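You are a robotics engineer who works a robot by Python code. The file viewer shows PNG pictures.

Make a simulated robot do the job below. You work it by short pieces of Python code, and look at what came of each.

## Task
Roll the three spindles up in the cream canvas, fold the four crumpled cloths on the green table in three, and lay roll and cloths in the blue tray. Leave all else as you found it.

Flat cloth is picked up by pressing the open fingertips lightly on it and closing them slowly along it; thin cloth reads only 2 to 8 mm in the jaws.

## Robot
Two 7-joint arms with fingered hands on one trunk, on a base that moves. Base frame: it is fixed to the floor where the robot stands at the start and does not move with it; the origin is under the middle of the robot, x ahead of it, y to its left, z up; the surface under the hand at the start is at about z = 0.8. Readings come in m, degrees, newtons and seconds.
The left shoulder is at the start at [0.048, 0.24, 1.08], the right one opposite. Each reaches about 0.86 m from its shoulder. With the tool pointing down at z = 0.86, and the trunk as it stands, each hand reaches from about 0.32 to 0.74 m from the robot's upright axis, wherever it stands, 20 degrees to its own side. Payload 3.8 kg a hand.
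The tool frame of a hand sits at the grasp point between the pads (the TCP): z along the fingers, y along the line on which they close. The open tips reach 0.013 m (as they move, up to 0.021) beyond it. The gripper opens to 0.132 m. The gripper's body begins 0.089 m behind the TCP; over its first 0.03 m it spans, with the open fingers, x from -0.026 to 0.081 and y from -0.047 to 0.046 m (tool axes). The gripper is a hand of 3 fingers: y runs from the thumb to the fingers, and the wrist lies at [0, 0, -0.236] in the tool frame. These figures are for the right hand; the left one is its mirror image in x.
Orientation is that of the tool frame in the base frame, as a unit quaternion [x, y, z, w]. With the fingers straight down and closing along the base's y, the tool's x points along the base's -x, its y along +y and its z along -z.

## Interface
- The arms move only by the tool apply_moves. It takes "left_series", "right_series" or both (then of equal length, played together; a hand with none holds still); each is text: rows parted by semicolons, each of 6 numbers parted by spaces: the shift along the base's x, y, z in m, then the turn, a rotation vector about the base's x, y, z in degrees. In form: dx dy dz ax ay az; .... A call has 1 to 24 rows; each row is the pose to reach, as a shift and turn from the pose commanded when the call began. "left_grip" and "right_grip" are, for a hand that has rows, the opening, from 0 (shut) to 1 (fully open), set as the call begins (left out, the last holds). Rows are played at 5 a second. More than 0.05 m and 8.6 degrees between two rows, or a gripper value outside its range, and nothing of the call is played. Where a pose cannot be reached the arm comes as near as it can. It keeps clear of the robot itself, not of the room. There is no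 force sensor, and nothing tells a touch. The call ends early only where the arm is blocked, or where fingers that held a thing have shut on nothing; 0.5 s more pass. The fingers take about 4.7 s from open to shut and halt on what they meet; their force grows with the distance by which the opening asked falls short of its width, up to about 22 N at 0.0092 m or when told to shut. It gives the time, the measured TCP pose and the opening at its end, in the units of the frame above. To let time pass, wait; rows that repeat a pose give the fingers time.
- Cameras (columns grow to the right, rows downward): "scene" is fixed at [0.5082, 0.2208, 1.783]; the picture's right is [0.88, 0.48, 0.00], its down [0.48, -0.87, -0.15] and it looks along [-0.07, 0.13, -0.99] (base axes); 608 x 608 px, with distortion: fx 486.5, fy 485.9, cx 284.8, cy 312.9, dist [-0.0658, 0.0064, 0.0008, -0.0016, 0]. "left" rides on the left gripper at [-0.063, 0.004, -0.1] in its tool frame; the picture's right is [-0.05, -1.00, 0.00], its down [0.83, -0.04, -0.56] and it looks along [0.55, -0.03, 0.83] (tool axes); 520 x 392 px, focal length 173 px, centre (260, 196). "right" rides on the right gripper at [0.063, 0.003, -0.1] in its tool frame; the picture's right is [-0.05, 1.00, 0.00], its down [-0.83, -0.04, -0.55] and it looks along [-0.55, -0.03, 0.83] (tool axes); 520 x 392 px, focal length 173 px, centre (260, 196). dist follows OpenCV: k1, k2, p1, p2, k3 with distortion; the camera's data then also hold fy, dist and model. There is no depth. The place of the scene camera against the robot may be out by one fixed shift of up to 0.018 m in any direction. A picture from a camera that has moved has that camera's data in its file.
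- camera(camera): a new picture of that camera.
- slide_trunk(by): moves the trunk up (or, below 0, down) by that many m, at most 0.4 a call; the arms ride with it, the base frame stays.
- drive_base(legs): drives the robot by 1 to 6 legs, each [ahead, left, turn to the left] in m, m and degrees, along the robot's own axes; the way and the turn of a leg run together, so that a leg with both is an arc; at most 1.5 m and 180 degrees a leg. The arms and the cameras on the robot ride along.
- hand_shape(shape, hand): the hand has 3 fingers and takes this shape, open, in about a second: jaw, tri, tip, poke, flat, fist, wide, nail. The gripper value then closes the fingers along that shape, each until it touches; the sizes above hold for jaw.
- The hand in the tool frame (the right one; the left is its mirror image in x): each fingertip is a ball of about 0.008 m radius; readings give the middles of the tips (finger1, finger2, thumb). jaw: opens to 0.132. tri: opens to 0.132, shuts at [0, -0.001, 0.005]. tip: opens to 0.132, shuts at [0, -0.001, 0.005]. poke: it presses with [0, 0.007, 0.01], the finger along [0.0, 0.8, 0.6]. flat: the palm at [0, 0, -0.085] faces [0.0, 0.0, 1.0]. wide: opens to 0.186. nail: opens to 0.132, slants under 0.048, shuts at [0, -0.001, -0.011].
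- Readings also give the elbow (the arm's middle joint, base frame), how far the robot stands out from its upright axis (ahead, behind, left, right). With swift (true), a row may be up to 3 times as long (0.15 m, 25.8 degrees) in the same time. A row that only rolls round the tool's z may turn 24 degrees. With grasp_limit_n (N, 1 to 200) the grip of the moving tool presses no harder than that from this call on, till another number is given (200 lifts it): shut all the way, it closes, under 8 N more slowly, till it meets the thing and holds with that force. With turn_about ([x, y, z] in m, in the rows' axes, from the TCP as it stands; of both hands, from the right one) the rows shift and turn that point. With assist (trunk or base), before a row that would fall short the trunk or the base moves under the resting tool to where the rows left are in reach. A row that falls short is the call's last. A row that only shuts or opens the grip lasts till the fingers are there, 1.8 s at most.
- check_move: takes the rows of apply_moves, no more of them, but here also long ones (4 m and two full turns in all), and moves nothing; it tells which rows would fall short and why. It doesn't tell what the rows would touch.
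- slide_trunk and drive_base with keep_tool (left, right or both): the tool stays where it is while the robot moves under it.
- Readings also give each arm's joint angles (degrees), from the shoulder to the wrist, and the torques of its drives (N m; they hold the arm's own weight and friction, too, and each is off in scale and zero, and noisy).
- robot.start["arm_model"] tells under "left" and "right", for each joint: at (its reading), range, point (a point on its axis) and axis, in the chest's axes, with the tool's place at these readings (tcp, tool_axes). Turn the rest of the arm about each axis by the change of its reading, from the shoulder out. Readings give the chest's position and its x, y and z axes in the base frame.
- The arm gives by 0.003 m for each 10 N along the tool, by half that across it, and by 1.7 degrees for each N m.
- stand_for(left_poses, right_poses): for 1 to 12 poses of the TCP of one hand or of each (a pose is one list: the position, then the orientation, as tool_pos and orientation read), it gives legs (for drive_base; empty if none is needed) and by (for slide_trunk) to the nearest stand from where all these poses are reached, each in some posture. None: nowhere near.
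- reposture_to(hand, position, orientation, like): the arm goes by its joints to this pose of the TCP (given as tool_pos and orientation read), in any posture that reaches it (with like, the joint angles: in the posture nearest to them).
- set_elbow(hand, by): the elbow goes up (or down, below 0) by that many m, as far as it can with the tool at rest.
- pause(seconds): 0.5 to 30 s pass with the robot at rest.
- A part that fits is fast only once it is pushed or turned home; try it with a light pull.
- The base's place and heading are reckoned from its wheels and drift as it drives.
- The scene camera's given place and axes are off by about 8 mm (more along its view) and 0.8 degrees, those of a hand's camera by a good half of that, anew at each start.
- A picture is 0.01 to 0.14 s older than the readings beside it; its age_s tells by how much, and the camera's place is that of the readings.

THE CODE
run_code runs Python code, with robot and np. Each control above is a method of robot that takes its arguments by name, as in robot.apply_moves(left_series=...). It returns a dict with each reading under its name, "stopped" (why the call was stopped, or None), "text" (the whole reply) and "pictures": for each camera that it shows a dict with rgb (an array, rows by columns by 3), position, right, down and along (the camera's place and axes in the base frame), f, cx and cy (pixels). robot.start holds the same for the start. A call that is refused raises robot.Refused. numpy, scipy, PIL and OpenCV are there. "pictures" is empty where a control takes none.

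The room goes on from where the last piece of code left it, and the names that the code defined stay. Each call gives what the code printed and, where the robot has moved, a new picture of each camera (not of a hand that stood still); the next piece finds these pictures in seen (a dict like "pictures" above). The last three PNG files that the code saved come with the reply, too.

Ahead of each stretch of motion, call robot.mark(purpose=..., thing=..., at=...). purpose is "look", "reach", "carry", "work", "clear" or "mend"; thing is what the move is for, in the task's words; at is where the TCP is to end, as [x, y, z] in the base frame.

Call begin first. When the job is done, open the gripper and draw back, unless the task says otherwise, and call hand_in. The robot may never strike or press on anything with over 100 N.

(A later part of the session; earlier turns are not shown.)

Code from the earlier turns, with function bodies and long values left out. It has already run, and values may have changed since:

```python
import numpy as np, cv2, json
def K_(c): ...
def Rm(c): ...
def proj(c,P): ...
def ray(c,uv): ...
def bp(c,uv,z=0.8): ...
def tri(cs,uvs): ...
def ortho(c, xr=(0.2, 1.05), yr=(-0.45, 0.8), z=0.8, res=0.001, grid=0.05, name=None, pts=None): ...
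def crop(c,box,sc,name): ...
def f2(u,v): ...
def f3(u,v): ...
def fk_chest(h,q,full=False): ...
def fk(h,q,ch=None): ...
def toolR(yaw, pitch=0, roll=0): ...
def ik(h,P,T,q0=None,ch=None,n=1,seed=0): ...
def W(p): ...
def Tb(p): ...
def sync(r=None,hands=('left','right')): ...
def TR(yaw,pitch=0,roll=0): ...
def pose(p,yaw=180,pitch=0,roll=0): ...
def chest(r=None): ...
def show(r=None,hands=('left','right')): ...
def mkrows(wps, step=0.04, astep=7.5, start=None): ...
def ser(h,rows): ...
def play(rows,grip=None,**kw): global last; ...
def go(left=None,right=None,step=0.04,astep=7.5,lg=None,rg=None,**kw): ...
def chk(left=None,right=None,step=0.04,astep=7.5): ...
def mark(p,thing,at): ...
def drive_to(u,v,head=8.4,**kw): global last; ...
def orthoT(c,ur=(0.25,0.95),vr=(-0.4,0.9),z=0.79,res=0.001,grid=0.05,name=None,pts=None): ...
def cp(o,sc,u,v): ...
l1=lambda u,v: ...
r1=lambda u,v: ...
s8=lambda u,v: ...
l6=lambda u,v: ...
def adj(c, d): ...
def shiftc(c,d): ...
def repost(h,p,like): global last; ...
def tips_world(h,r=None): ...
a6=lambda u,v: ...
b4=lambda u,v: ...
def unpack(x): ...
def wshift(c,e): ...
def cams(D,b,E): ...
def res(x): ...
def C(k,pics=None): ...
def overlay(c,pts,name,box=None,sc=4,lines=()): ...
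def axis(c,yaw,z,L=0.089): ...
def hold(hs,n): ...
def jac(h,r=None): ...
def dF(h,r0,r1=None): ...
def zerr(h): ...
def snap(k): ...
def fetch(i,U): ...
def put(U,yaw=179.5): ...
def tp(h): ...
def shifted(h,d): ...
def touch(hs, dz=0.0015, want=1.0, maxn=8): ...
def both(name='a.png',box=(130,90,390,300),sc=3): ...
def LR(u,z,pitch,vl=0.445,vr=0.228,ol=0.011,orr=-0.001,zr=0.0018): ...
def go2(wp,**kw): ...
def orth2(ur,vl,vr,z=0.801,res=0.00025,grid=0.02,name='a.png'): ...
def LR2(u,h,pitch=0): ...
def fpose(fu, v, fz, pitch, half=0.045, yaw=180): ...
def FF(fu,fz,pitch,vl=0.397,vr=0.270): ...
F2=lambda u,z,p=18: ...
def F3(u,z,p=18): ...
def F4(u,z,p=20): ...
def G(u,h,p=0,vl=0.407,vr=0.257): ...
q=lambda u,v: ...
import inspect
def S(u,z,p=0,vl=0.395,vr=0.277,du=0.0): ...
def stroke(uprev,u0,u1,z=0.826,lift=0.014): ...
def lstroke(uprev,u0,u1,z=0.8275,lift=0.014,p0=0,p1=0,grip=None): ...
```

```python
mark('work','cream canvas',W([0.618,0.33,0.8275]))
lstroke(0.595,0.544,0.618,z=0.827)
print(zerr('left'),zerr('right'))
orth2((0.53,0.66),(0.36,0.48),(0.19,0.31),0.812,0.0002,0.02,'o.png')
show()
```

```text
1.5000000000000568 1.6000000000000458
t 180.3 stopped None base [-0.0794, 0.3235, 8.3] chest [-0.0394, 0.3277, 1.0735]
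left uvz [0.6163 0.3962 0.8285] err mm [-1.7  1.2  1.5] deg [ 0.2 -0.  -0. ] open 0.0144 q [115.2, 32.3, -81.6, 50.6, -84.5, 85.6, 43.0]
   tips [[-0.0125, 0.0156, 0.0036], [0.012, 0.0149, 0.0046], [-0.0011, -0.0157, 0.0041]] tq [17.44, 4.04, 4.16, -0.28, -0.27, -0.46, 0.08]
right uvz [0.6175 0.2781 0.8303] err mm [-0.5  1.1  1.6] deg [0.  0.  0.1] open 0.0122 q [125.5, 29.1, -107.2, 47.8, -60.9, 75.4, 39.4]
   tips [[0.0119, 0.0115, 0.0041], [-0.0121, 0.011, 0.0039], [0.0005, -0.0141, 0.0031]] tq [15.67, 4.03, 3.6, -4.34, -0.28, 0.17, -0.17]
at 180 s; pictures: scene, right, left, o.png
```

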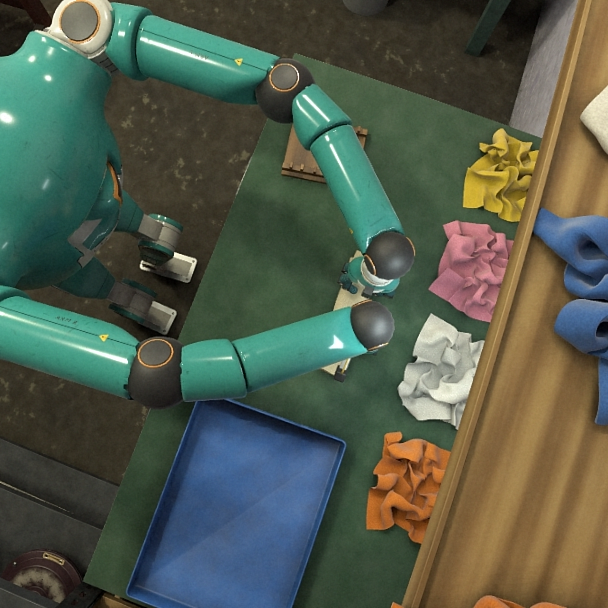

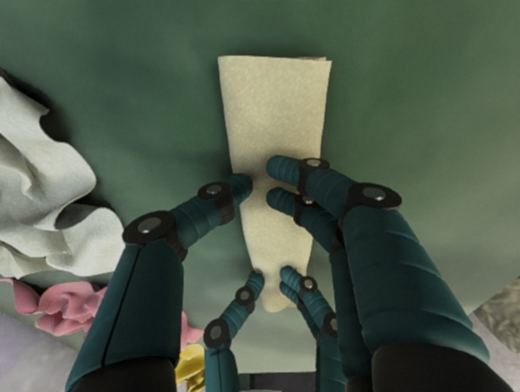

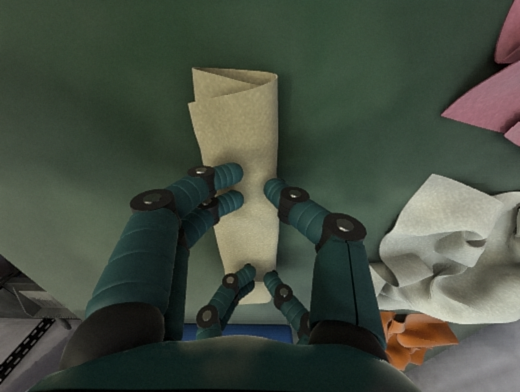

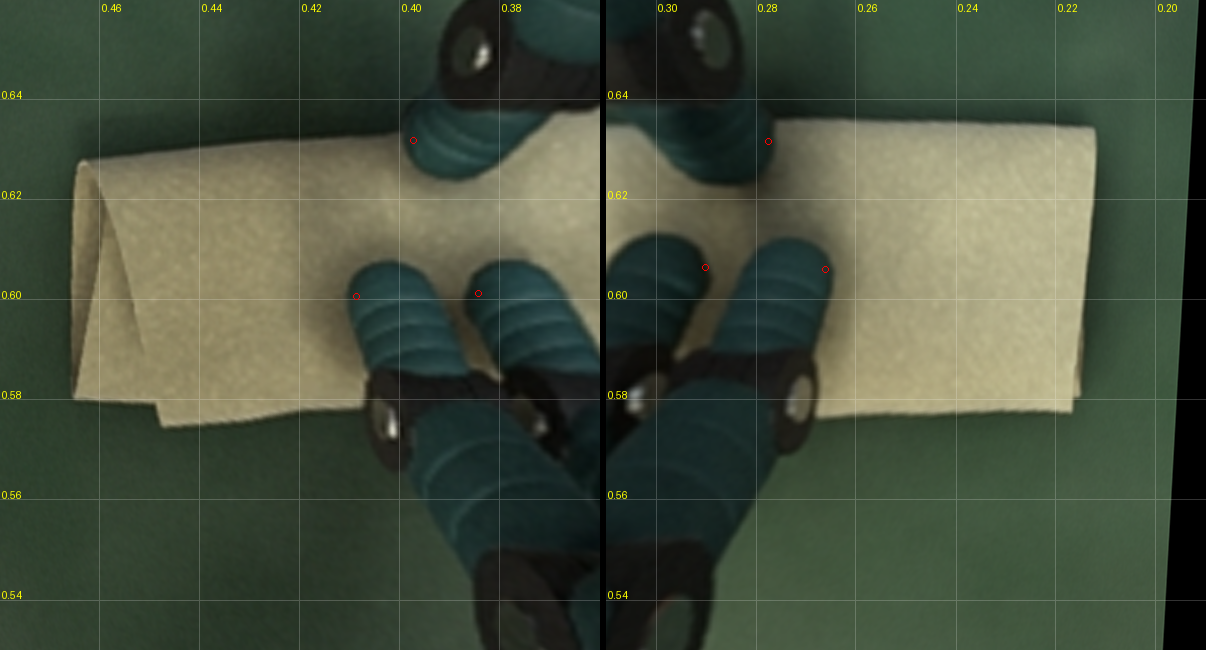

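```python
mark('reach','roll',W([0.604,0.338,0.813]))
def E(z,vl=0.447,vr=0.230,ul=0.603,ur=0.606,p=0):
    return (pose([ul,vl,z],180,p),pose([ur,vr,z+0.0017],180,p))
seq=[E(0.836,0.395,0.277,0.617,0.617),E(0.844,0.402,0.270,0.615,0.615),E(0.848,0.412,0.261,0.612,0.612),E(0.849,0.423,0.251,0.609,0.609),E(0.848,0.433,0.242,0.606,0.607),E(0.846,0.441,0.235,0.604,0.606),E(0.843,0.446,0.231),E(0.839),E(0.835),E(0.831),E(0.827),E(0.823)]
play({'left':[a for a,b in seq],'right':[b for a,b in seq]},{'left':0.5,'right':0.5})
show()
orth2((0.54,0.67),(0.38,0.50),(0.18,0.30),0.808,0.0002,0.02,'o.png')
both('b.png',(120,70,400,330),3)
```

```text
t 183.1 stopped None base [-0.0794, 0.3235, 8.3] chest [-0.0387, 0.3277, 1.0734]
left uvz [0.6026 0.4484 0.8225] err mm [-0.4  1.4 -0.5] deg [ 0.2 -0.1  0. ] open 0.0655 q [112.6, 42.7, -81.4, 63.4, -85.1, 84.2, 45.1]
   tips [[-0.0124, 0.0418, 0.0052], [0.0121, 0.0402, 0.0047], [0.0001, -0.0419, 0.0036]] tq [17.94, 4.29, 5.42, -0.22, -0.05, -0.03, 0.08]
right uvz [0.6058 0.2311 0.8242] err mm [-0.2  1.1 -0.5] deg [-0.2  0.   0.1] open 0.0659 q [125.8, 38.4, -108.1, 60.1, -63.1, 71.9, 41.4]
   tips [[0.0126, 0.0411, 0.004], [-0.0124, 0.0413, 0.0063], [0.0, -0.0406, 0.004]] tq [16.62, 4.07, 5.02, -3.99, -0.26, 0.0, -0.1]
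at 183 s; pictures: scene, right, left, o.png, b.png
```

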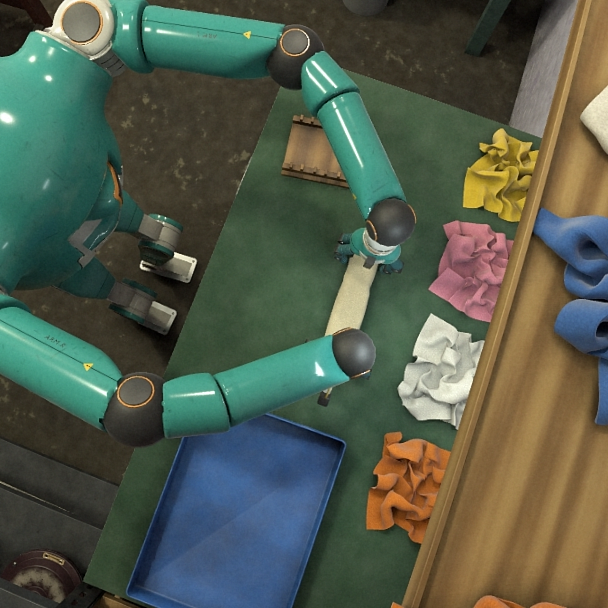

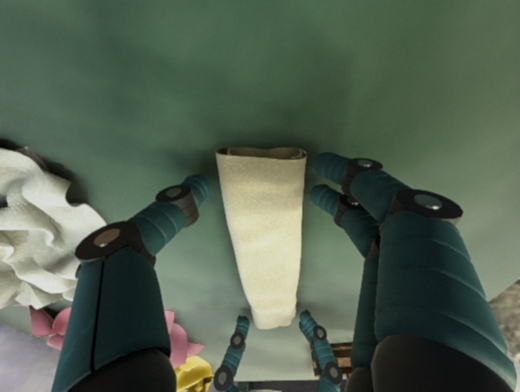

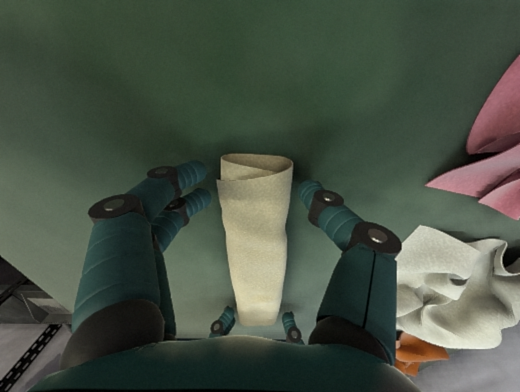

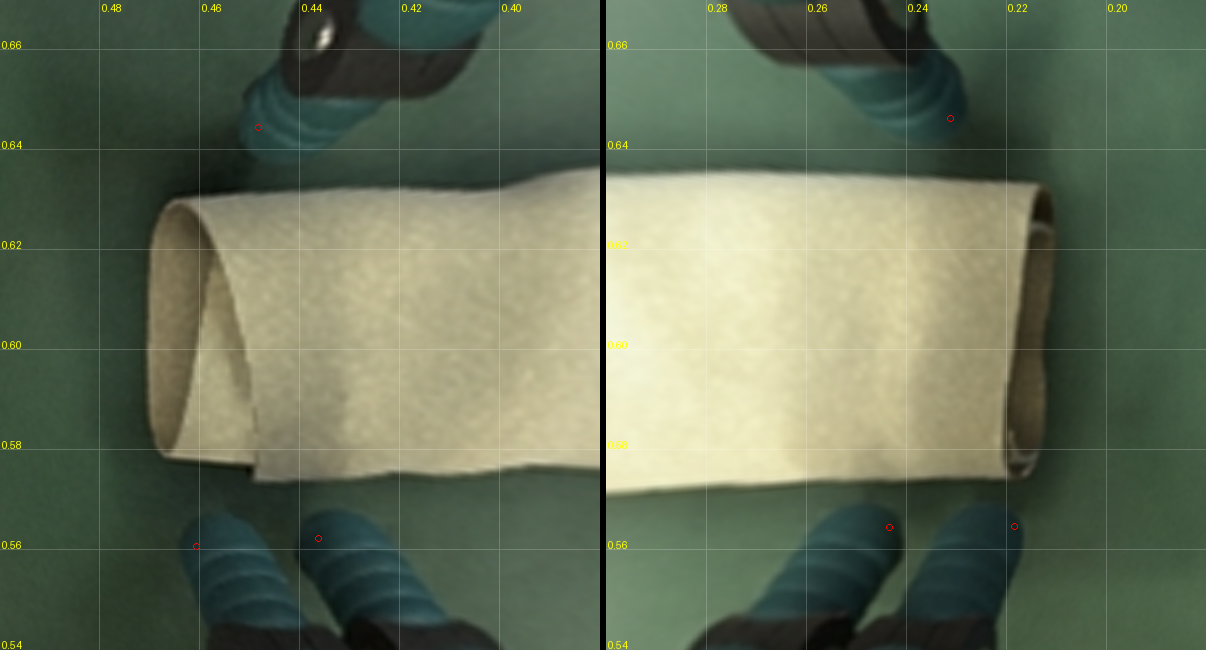

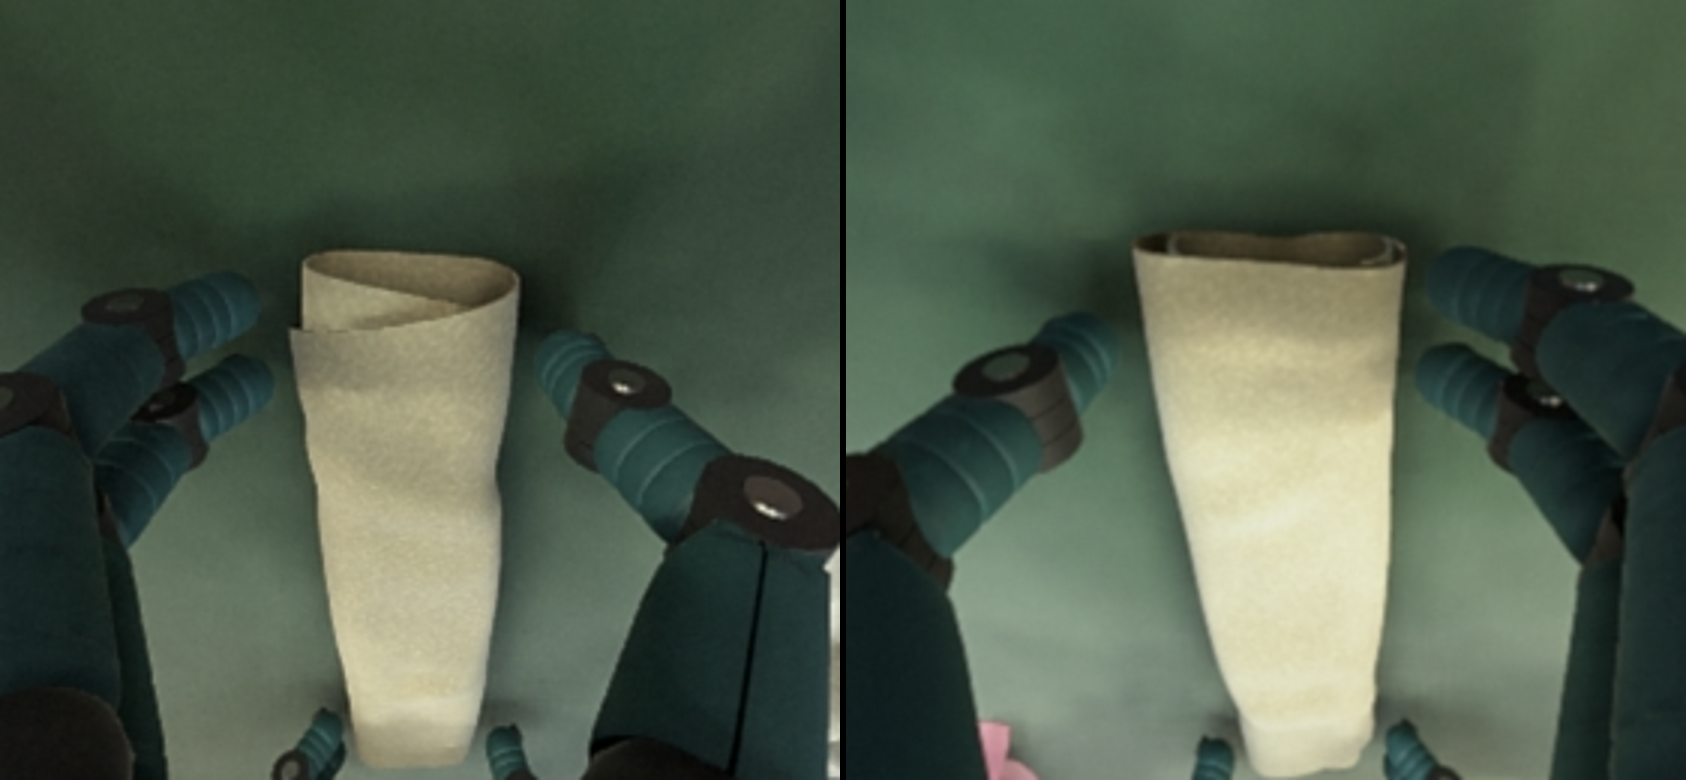

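```python
go2([E(0.8125,0.446,0.229,0.603,0.605)],step=0.004)
print(zerr('left'),zerr('right'))
show()
```

```text
1.4999999999999458 1.1999999999999789
t 184.1 stopped None base [-0.0794, 0.3235, 8.3] chest [-0.0392, 0.3275, 1.0736]
left uvz [0.6029 0.4467 0.814 ] err mm [-0.1  0.7  1.5] deg [ 0.2 -0.1  0. ] open 0.0655 q [111.9, 42.0, -81.6, 62.7, -85.5, 83.5, 44.8]
   tips [[-0.0116, 0.0406, 0.0051], [0.0121, 0.0402, 0.0047], [0.0001, -0.0419, 0.0036]] tq [16.24, 4.29, 5.09, -0.37, -0.03, 0.07, 0.0]
right uvz [0.6042 0.2302 0.8154] err mm [-0.8  1.2  1.2] deg [0.  0.  0.1] open 0.0655 q [125.0, 38.5, -108.3, 60.5, -63.5, 70.9, 41.6]
   tips [[0.0126, 0.0411, 0.004], [-0.0118, 0.041, 0.0054], [0.0, -0.0406, 0.004]] tq [15.18, 3.31, 4.52, -3.24, -0.17, 0.18, -0.1]
at 184 s; pictures: scene, right, left
```

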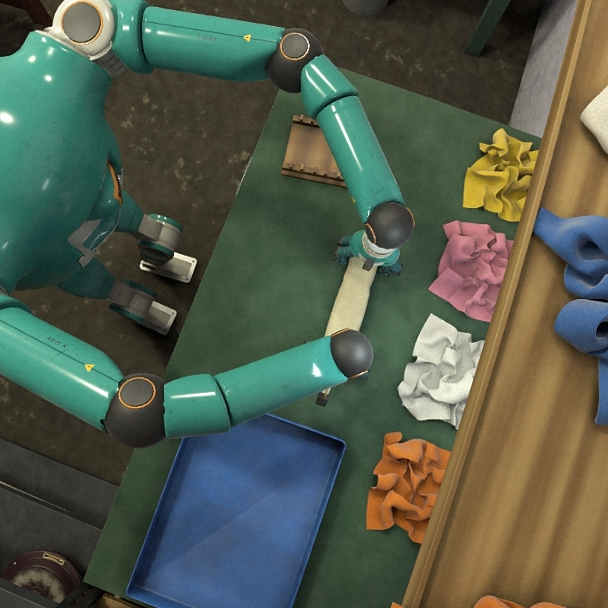

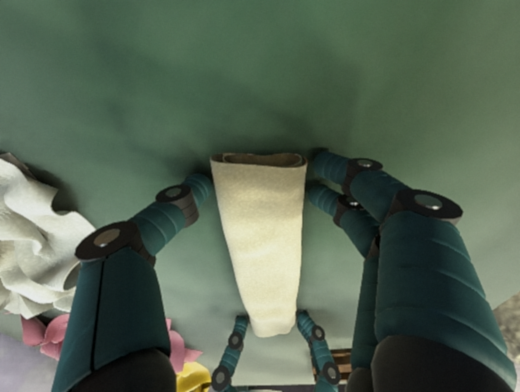

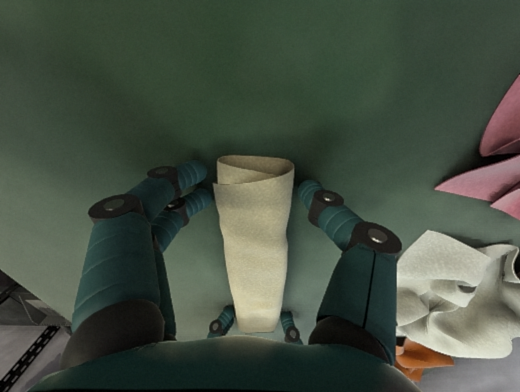

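```python
mark('work','roll',W([0.604,0.338,0.813]))
a,b=E(0.813,0.446,0.229,0.603,0.605)
play({'left':[a]*6,'right':[b]*6},{'left':0.2,'right':0.2},grasp_limit_n=20)
print(zerr('left'),zerr('right'))
show()
both('b.png',(150,110,370,340),4)
```

```text
0.8000000000000229 0.7000000000000339
t 186.0 stopped None base [-0.0794, 0.3235, 8.3] chest [-0.0392, 0.3277, 1.0735]
left uvz [0.6026 0.4471 0.8138] err mm [-0.4  1.1  0.8] deg [ 0.2 -0.1  0. ] open 0.0133 q [111.9, 42.1, -81.6, 63.0, -85.6, 83.4, 45.0]
   tips [[-0.0114, 0.0126, 0.0039], [0.0121, 0.0144, 0.0048], [0.0009, -0.011, 0.0033]] tq [17.92, 4.2, 5.51, 0.01, 0.03, -0.41, 0.08]
right uvz [0.6047 0.2302 0.8154] err mm [-0.3  1.2  0.7] deg [-0.1 -0.1  0. ] open 0.0144 q [125.0, 38.4, -108.3, 60.5, -63.6, 70.9, 41.6]
   tips [[0.0118, 0.0138, 0.0041], [-0.0118, 0.0148, 0.005], [-0.0002, -0.0133, 0.0033]] tq [16.38, 4.42, 4.97, -3.23, -0.21, -0.04, -0.04]
at 186 s; pictures: scene, right, left, b.png
```

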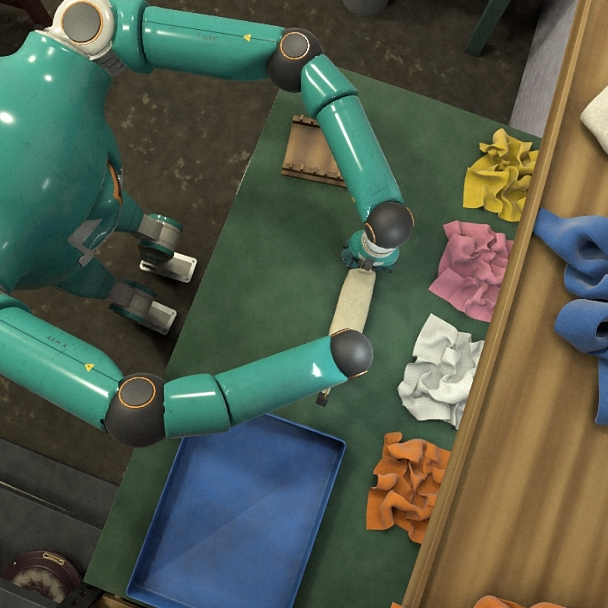

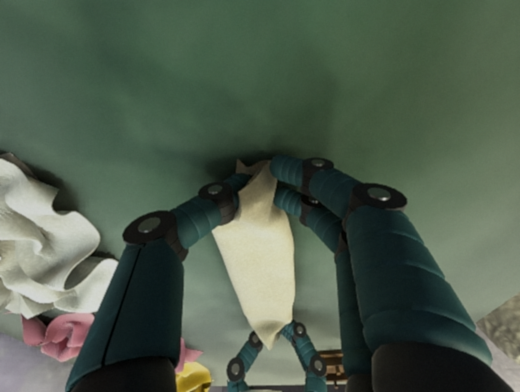

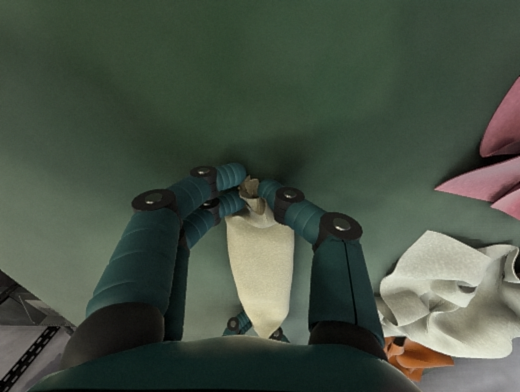

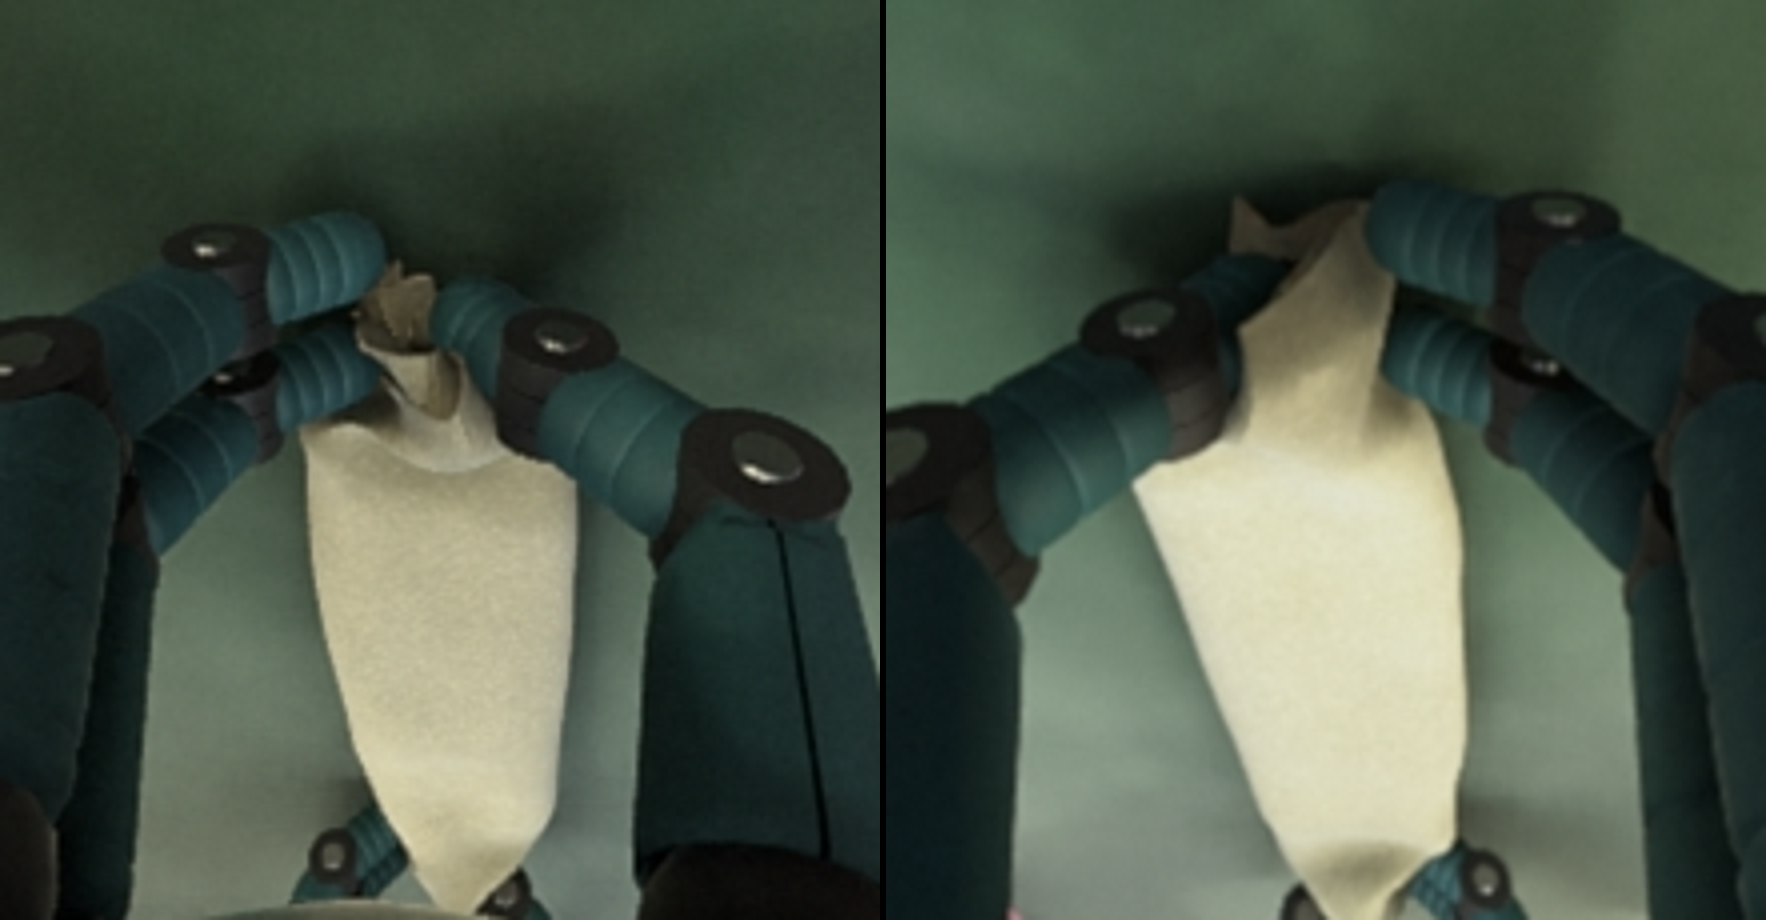

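```python
a,b=E(0.8133,0.4455,0.2293,0.603,0.605)
play({'left':[a]*4,'right':[b]*4},{'left':0.0,'right':0.0})
show()
both('b0.png',(150,110,370,340),4)
```

```text
t 187.6 stopped None base [-0.0794, 0.3235, 8.3] chest [-0.0392, 0.3276, 1.0735]
left uvz [0.6024 0.4463 0.8141] err mm [-0.6  0.8  0.8] deg [ 0.2 -0.1 -0.1] open 0.0059 q [111.9, 42.1, -81.6, 63.0, -85.5, 83.5, 45.0]
   tips [[-0.0123, 0.0073, 0.003], [0.0113, 0.0074, 0.0031], [-0.0006, -0.0041, 0.0007]] tq [17.61, 4.49, 5.58, -0.25, 0.02, -0.47, 0.08]
right uvz [0.6044 0.2298 0.8153] err mm [-0.6  0.5  0.3] deg [-0.1 -0.1  0. ] open 0.0067 q [125.0, 38.5, -108.3, 60.5, -63.6, 71.0, 41.6]
   tips [[0.0119, 0.0068, 0.0023], [-0.0117, 0.0093, 0.0024], [0.0003, -0.0037, 0.0004]] tq [16.2, 3.44, 5.98, -4.07, -0.15, -0.52, -0.07]
at 188 s; pictures: scene, right, left, b0.png
```

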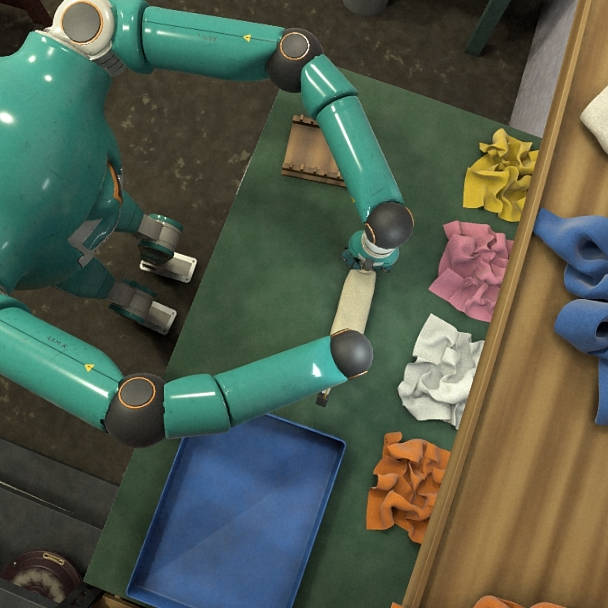

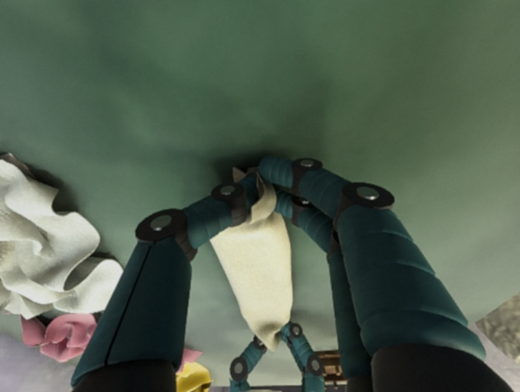

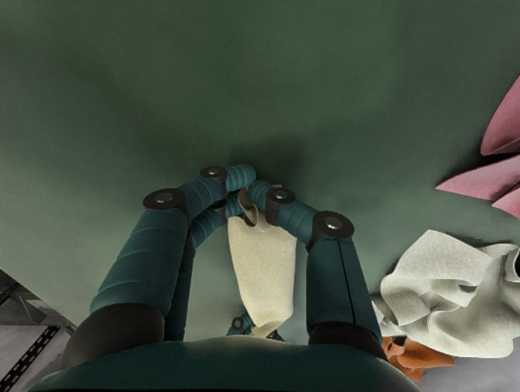

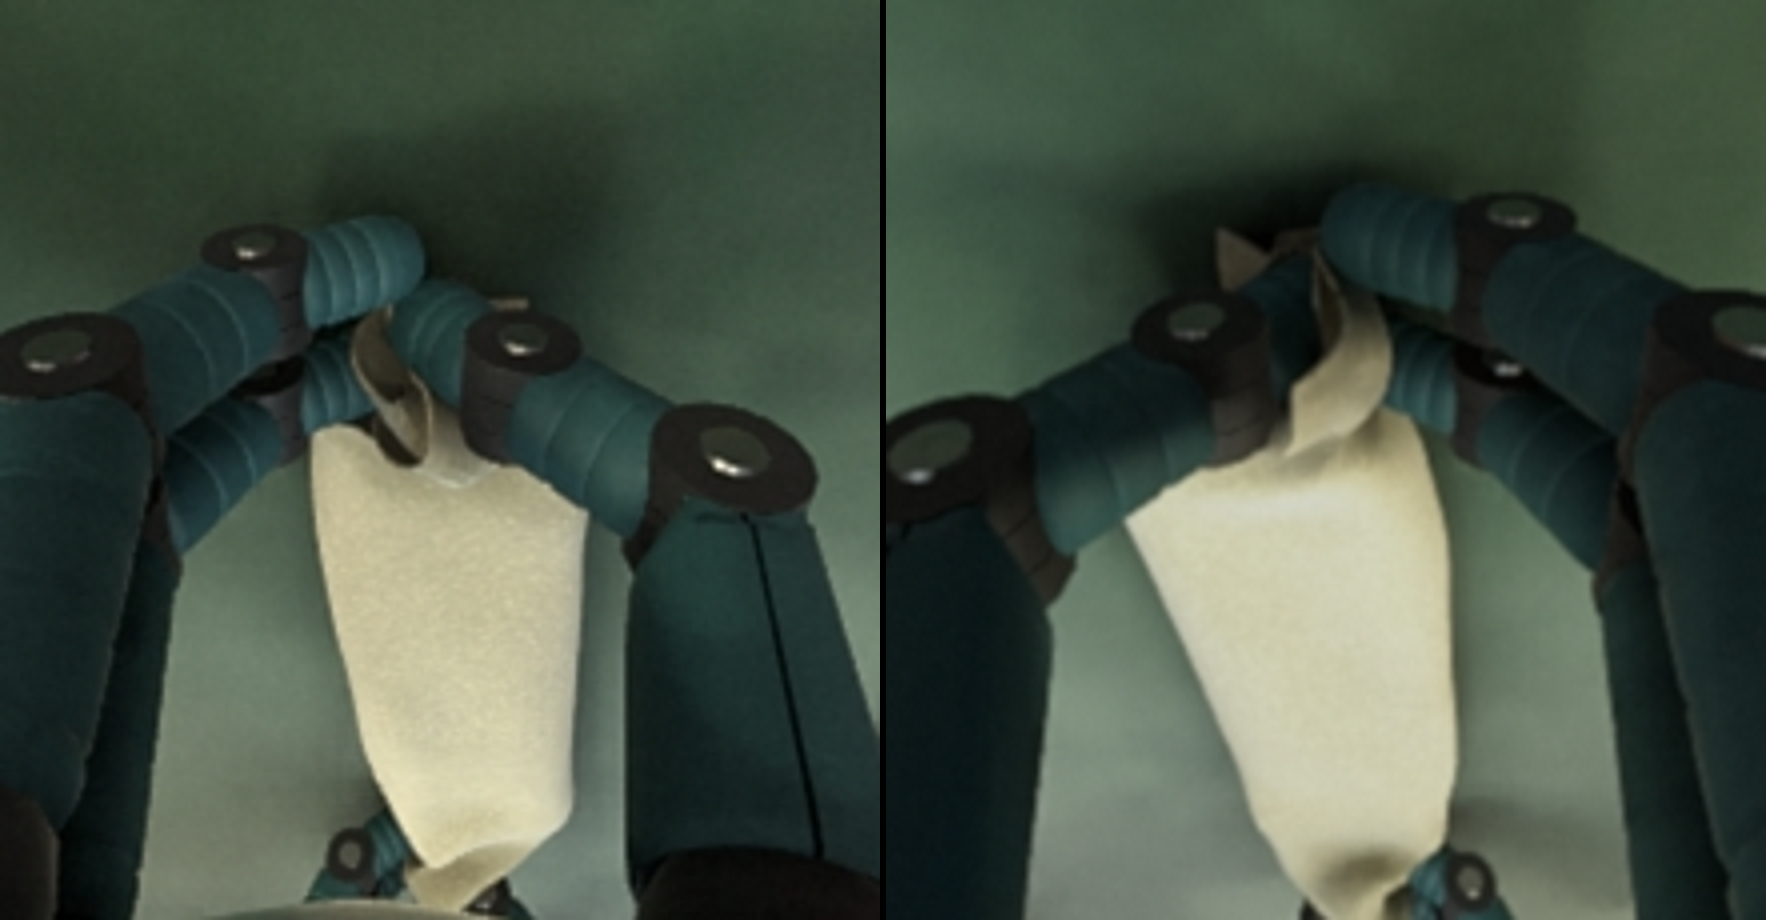

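```python
mark('carry','roll',W([0.604,0.338,0.845]))
go2([E(0.826,0.4435,0.231,0.603,0.605),E(0.845,0.442,0.2325,0.603,0.605)],step=0.006)
show()
both('b0.png',(150,110,370,340),4)
c=snap('scene')
orthoT(c,(0.5,0.7),(0.15,0.52),0.83,0.0004,0.02,'s.png')
```

```text
t 189.3 stopped None base [-0.0794, 0.3235, 8.3] chest [-0.0386, 0.3277, 1.075]
left uvz [0.6031 0.4426 0.8444] err mm [ 0.1  0.6 -0.6] deg [ 0.2 -0.   0. ] open 0.0033 q [114.3, 42.4, -80.8, 62.8, -84.4, 86.2, 45.1]
   tips [[-0.0121, 0.0059, 0.0037], [0.0113, 0.0068, 0.0041], [-0.0006, -0.0041, 0.0007]] tq [19.68, 5.14, 6.33, -0.76, -0.01, 0.03, 0.05]
right uvz [0.6052 0.2338 0.845 ] err mm [ 0.2  1.3 -1.7] deg [-0.1 -0.1  0. ] open 0.0033 q [127.8, 38.6, -108.6, 60.2, -61.7, 73.3, 41.2]
   tips [[0.0123, 0.0066, 0.0042], [-0.0128, 0.0075, 0.0047], [-0.0002, -0.0043, 0.0004]] tq [18.12, 5.59, 6.12, -4.91, -0.18, 0.1, -0.16]
at 189 s; pictures: scene, right, left, b0.png, s.png
```

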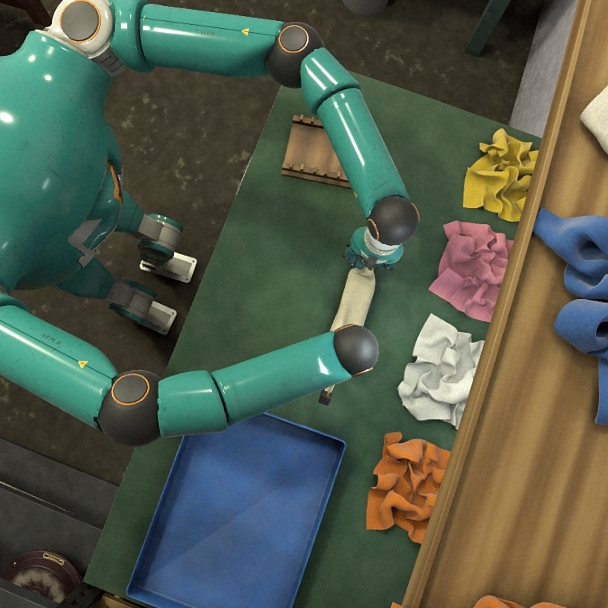

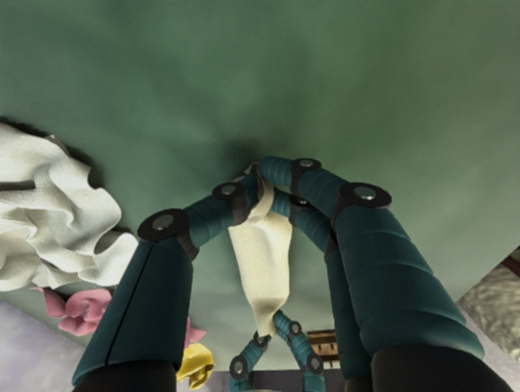

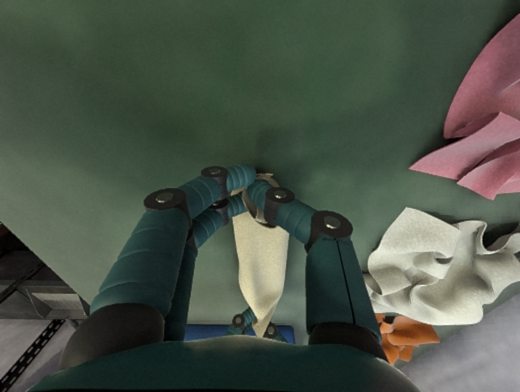

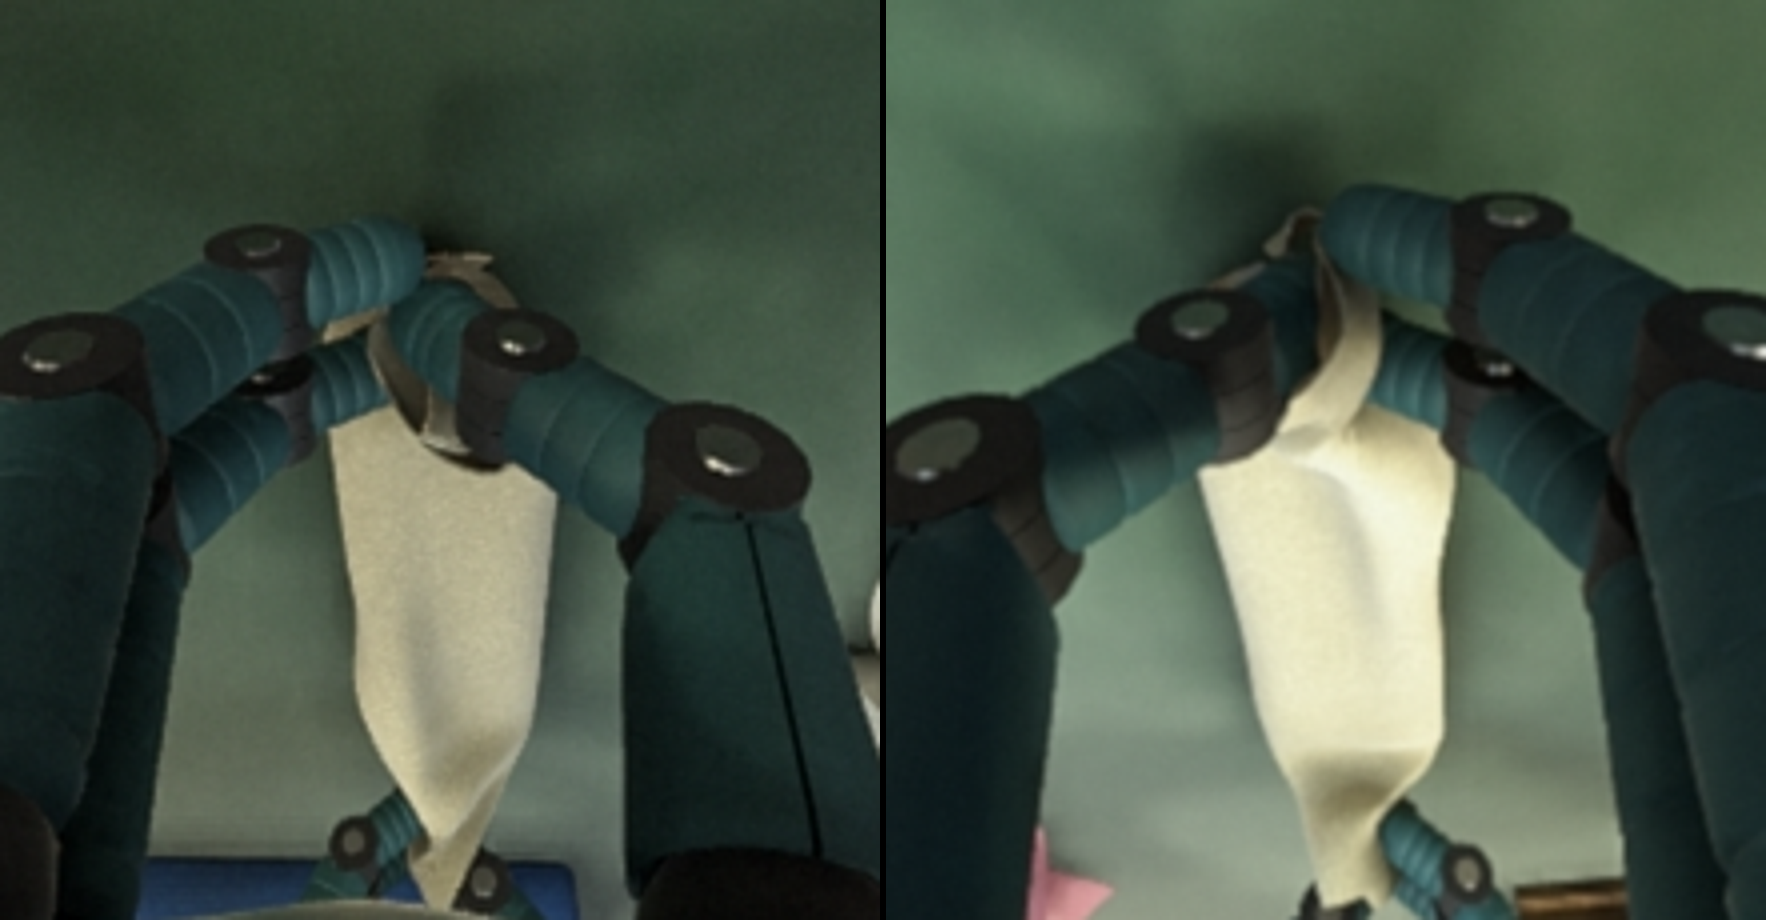

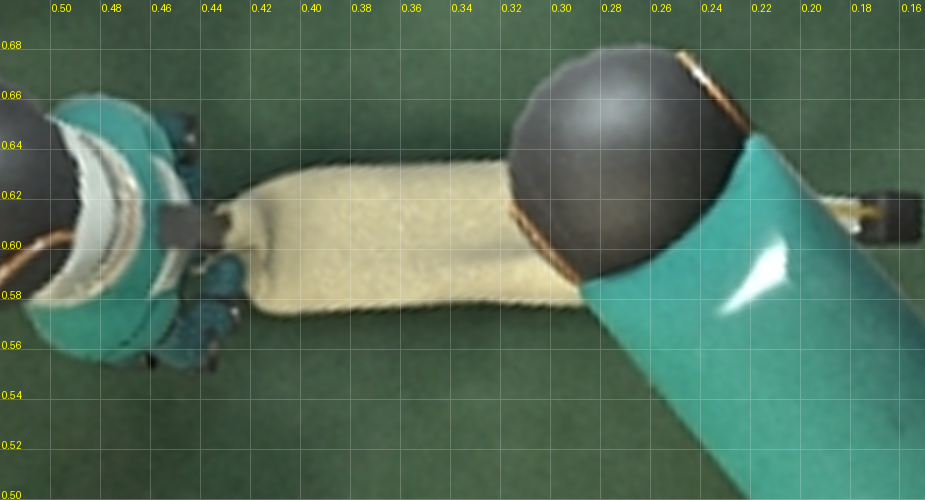

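```python
c0=snap('left'); c1=snap('right')
go2([E(0.865,0.4405,0.234,0.603,0.605)],step=0.006)
show()
both('b0.png',(150,110,370,340),4)
c=snap('scene')
orthoT(c,(0.5,0.7),(0.15,0.52),0.83,0.0004,0.02,'s.png')
```

```text
t 190.4 stopped None base [-0.0794, 0.3235, 8.3] chest [-0.0386, 0.3277, 1.0751]
left uvz [0.6033 0.4412 0.8646] err mm [ 0.3  0.7 -0.4] deg [ 0.2 -0.   0. ] open 0.003 q [115.9, 42.6, -80.2, 62.5, -83.6, 88.1, 45.0]
   tips [[-0.0121, 0.0059, 0.0037], [0.0113, 0.0068, 0.0041], [-0.0006, -0.0041, 0.0007]] tq [20.12, 5.68, 6.62, -0.31, 0.09, 0.09, 0.12]
right uvz [0.6057 0.2349 0.8663] err mm [ 0.7  0.9 -0.4] deg [-0.2  0.   0. ] open 0.0033 q [129.4, 39.0, -107.9, 59.7, -61.1, 75.5, 41.0]
   tips [[0.0123, 0.0066, 0.0042], [-0.0128, 0.0075, 0.0047], [-0.0002, -0.0043, 0.0004]] tq [17.95, 4.71, 6.17, -4.97, -0.18, 0.03, -0.14]
at 191 s; pictures: scene, right, left, b0.png, s.png
```

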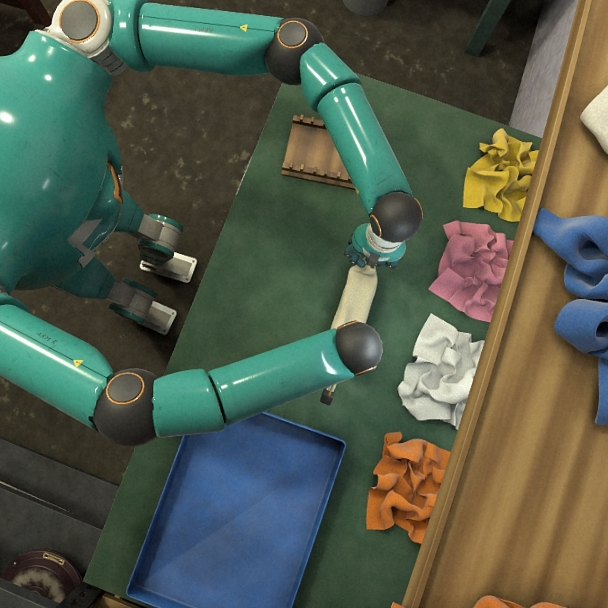

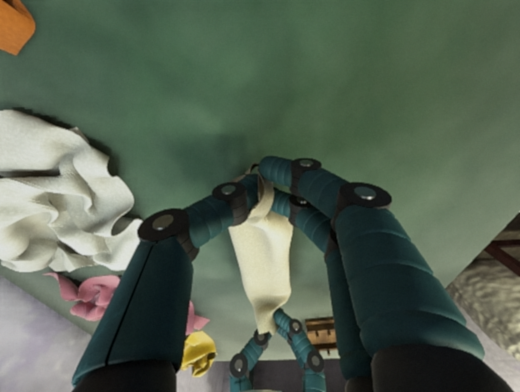

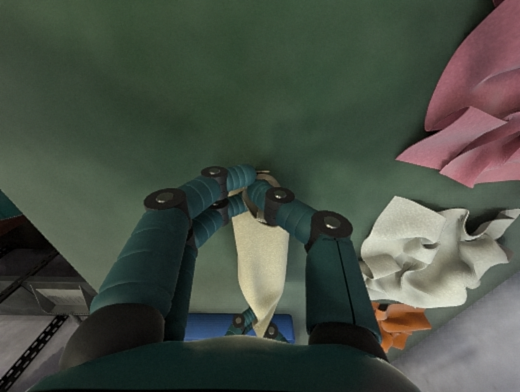

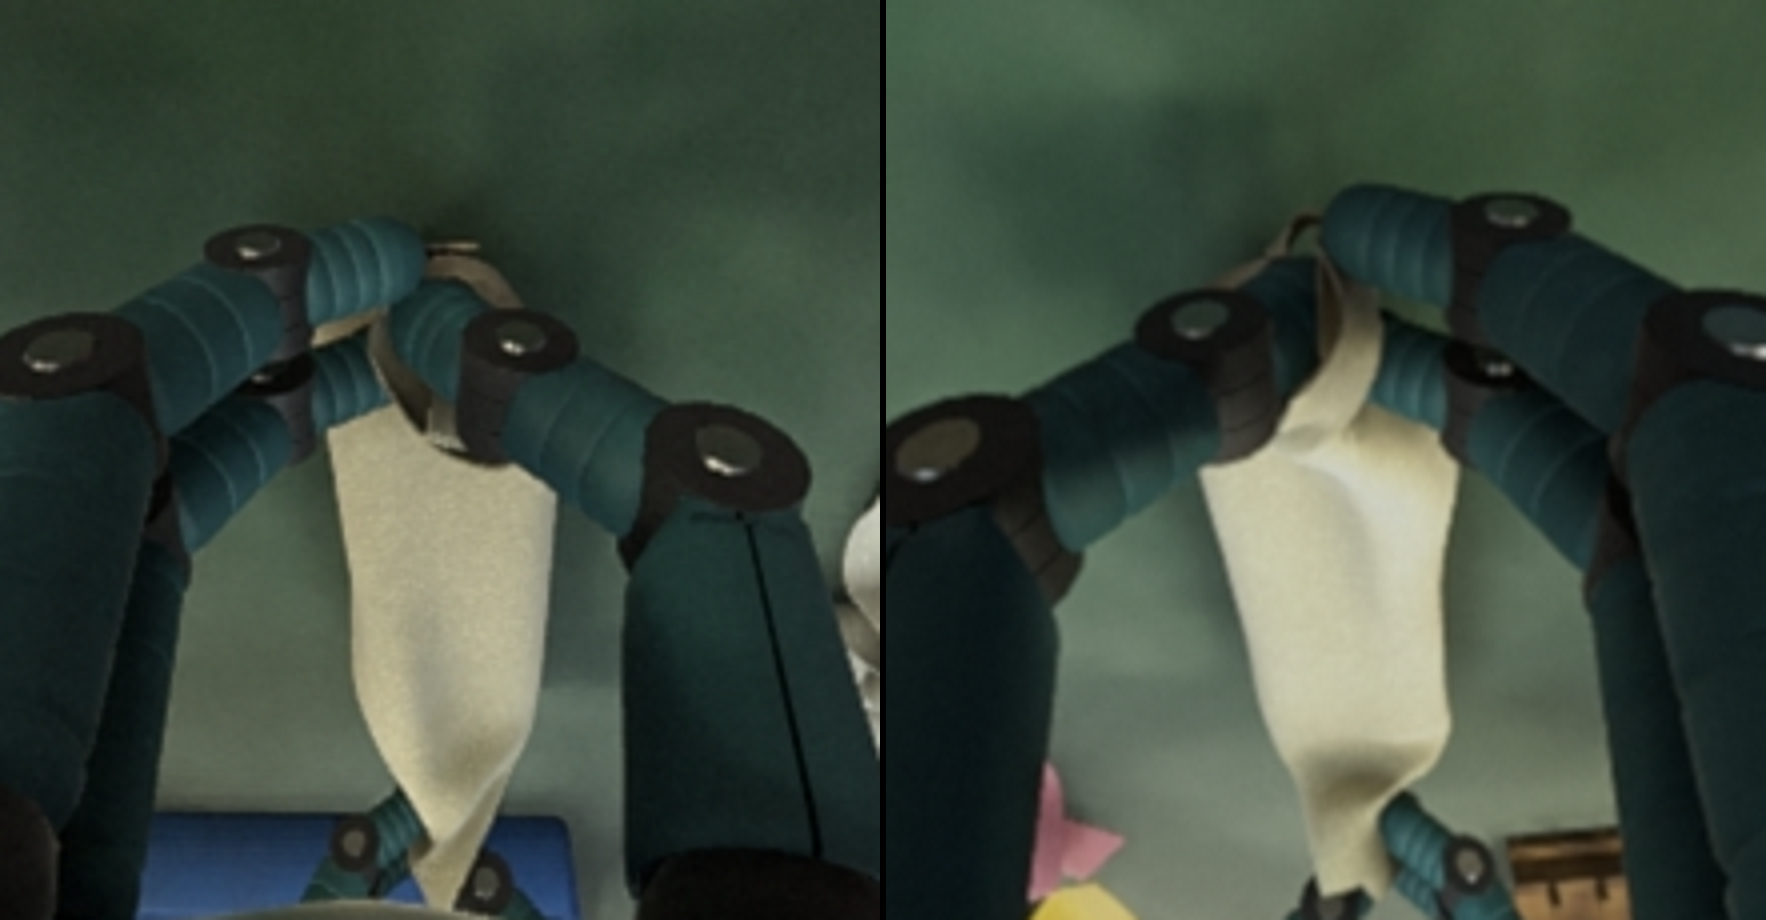

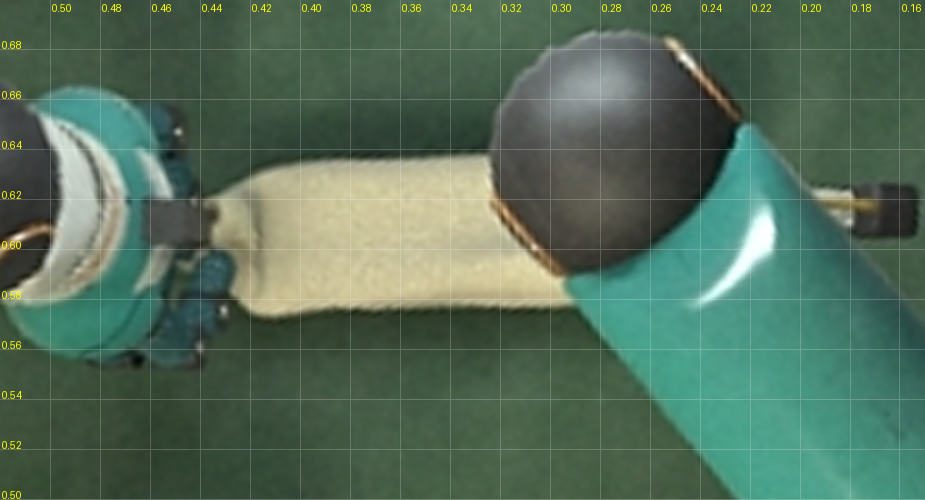

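```python
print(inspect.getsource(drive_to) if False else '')
mark('carry','roll',W([0.635,-0.098,0.92]))
go2([E(0.895,0.4405,0.234,0.595,0.597,4),E(0.922,0.4405,0.234,0.575,0.577,10)],step=0.012)
show()
both('b0.png',(150,110,370,340),3)
```

```text
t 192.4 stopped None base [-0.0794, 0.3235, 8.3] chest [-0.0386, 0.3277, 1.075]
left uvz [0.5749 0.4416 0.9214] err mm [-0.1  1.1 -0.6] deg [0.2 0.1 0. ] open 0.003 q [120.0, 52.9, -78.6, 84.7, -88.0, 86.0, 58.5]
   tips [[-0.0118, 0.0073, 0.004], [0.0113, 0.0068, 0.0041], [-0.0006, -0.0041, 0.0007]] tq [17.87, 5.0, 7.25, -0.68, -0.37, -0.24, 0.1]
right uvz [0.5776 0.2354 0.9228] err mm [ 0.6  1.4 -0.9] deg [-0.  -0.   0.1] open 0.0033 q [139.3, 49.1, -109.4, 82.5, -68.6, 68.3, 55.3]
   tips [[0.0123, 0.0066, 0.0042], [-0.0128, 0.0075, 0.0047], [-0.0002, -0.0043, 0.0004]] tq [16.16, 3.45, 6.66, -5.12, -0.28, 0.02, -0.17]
at 193 s; pictures: scene, right, left, b0.png
```

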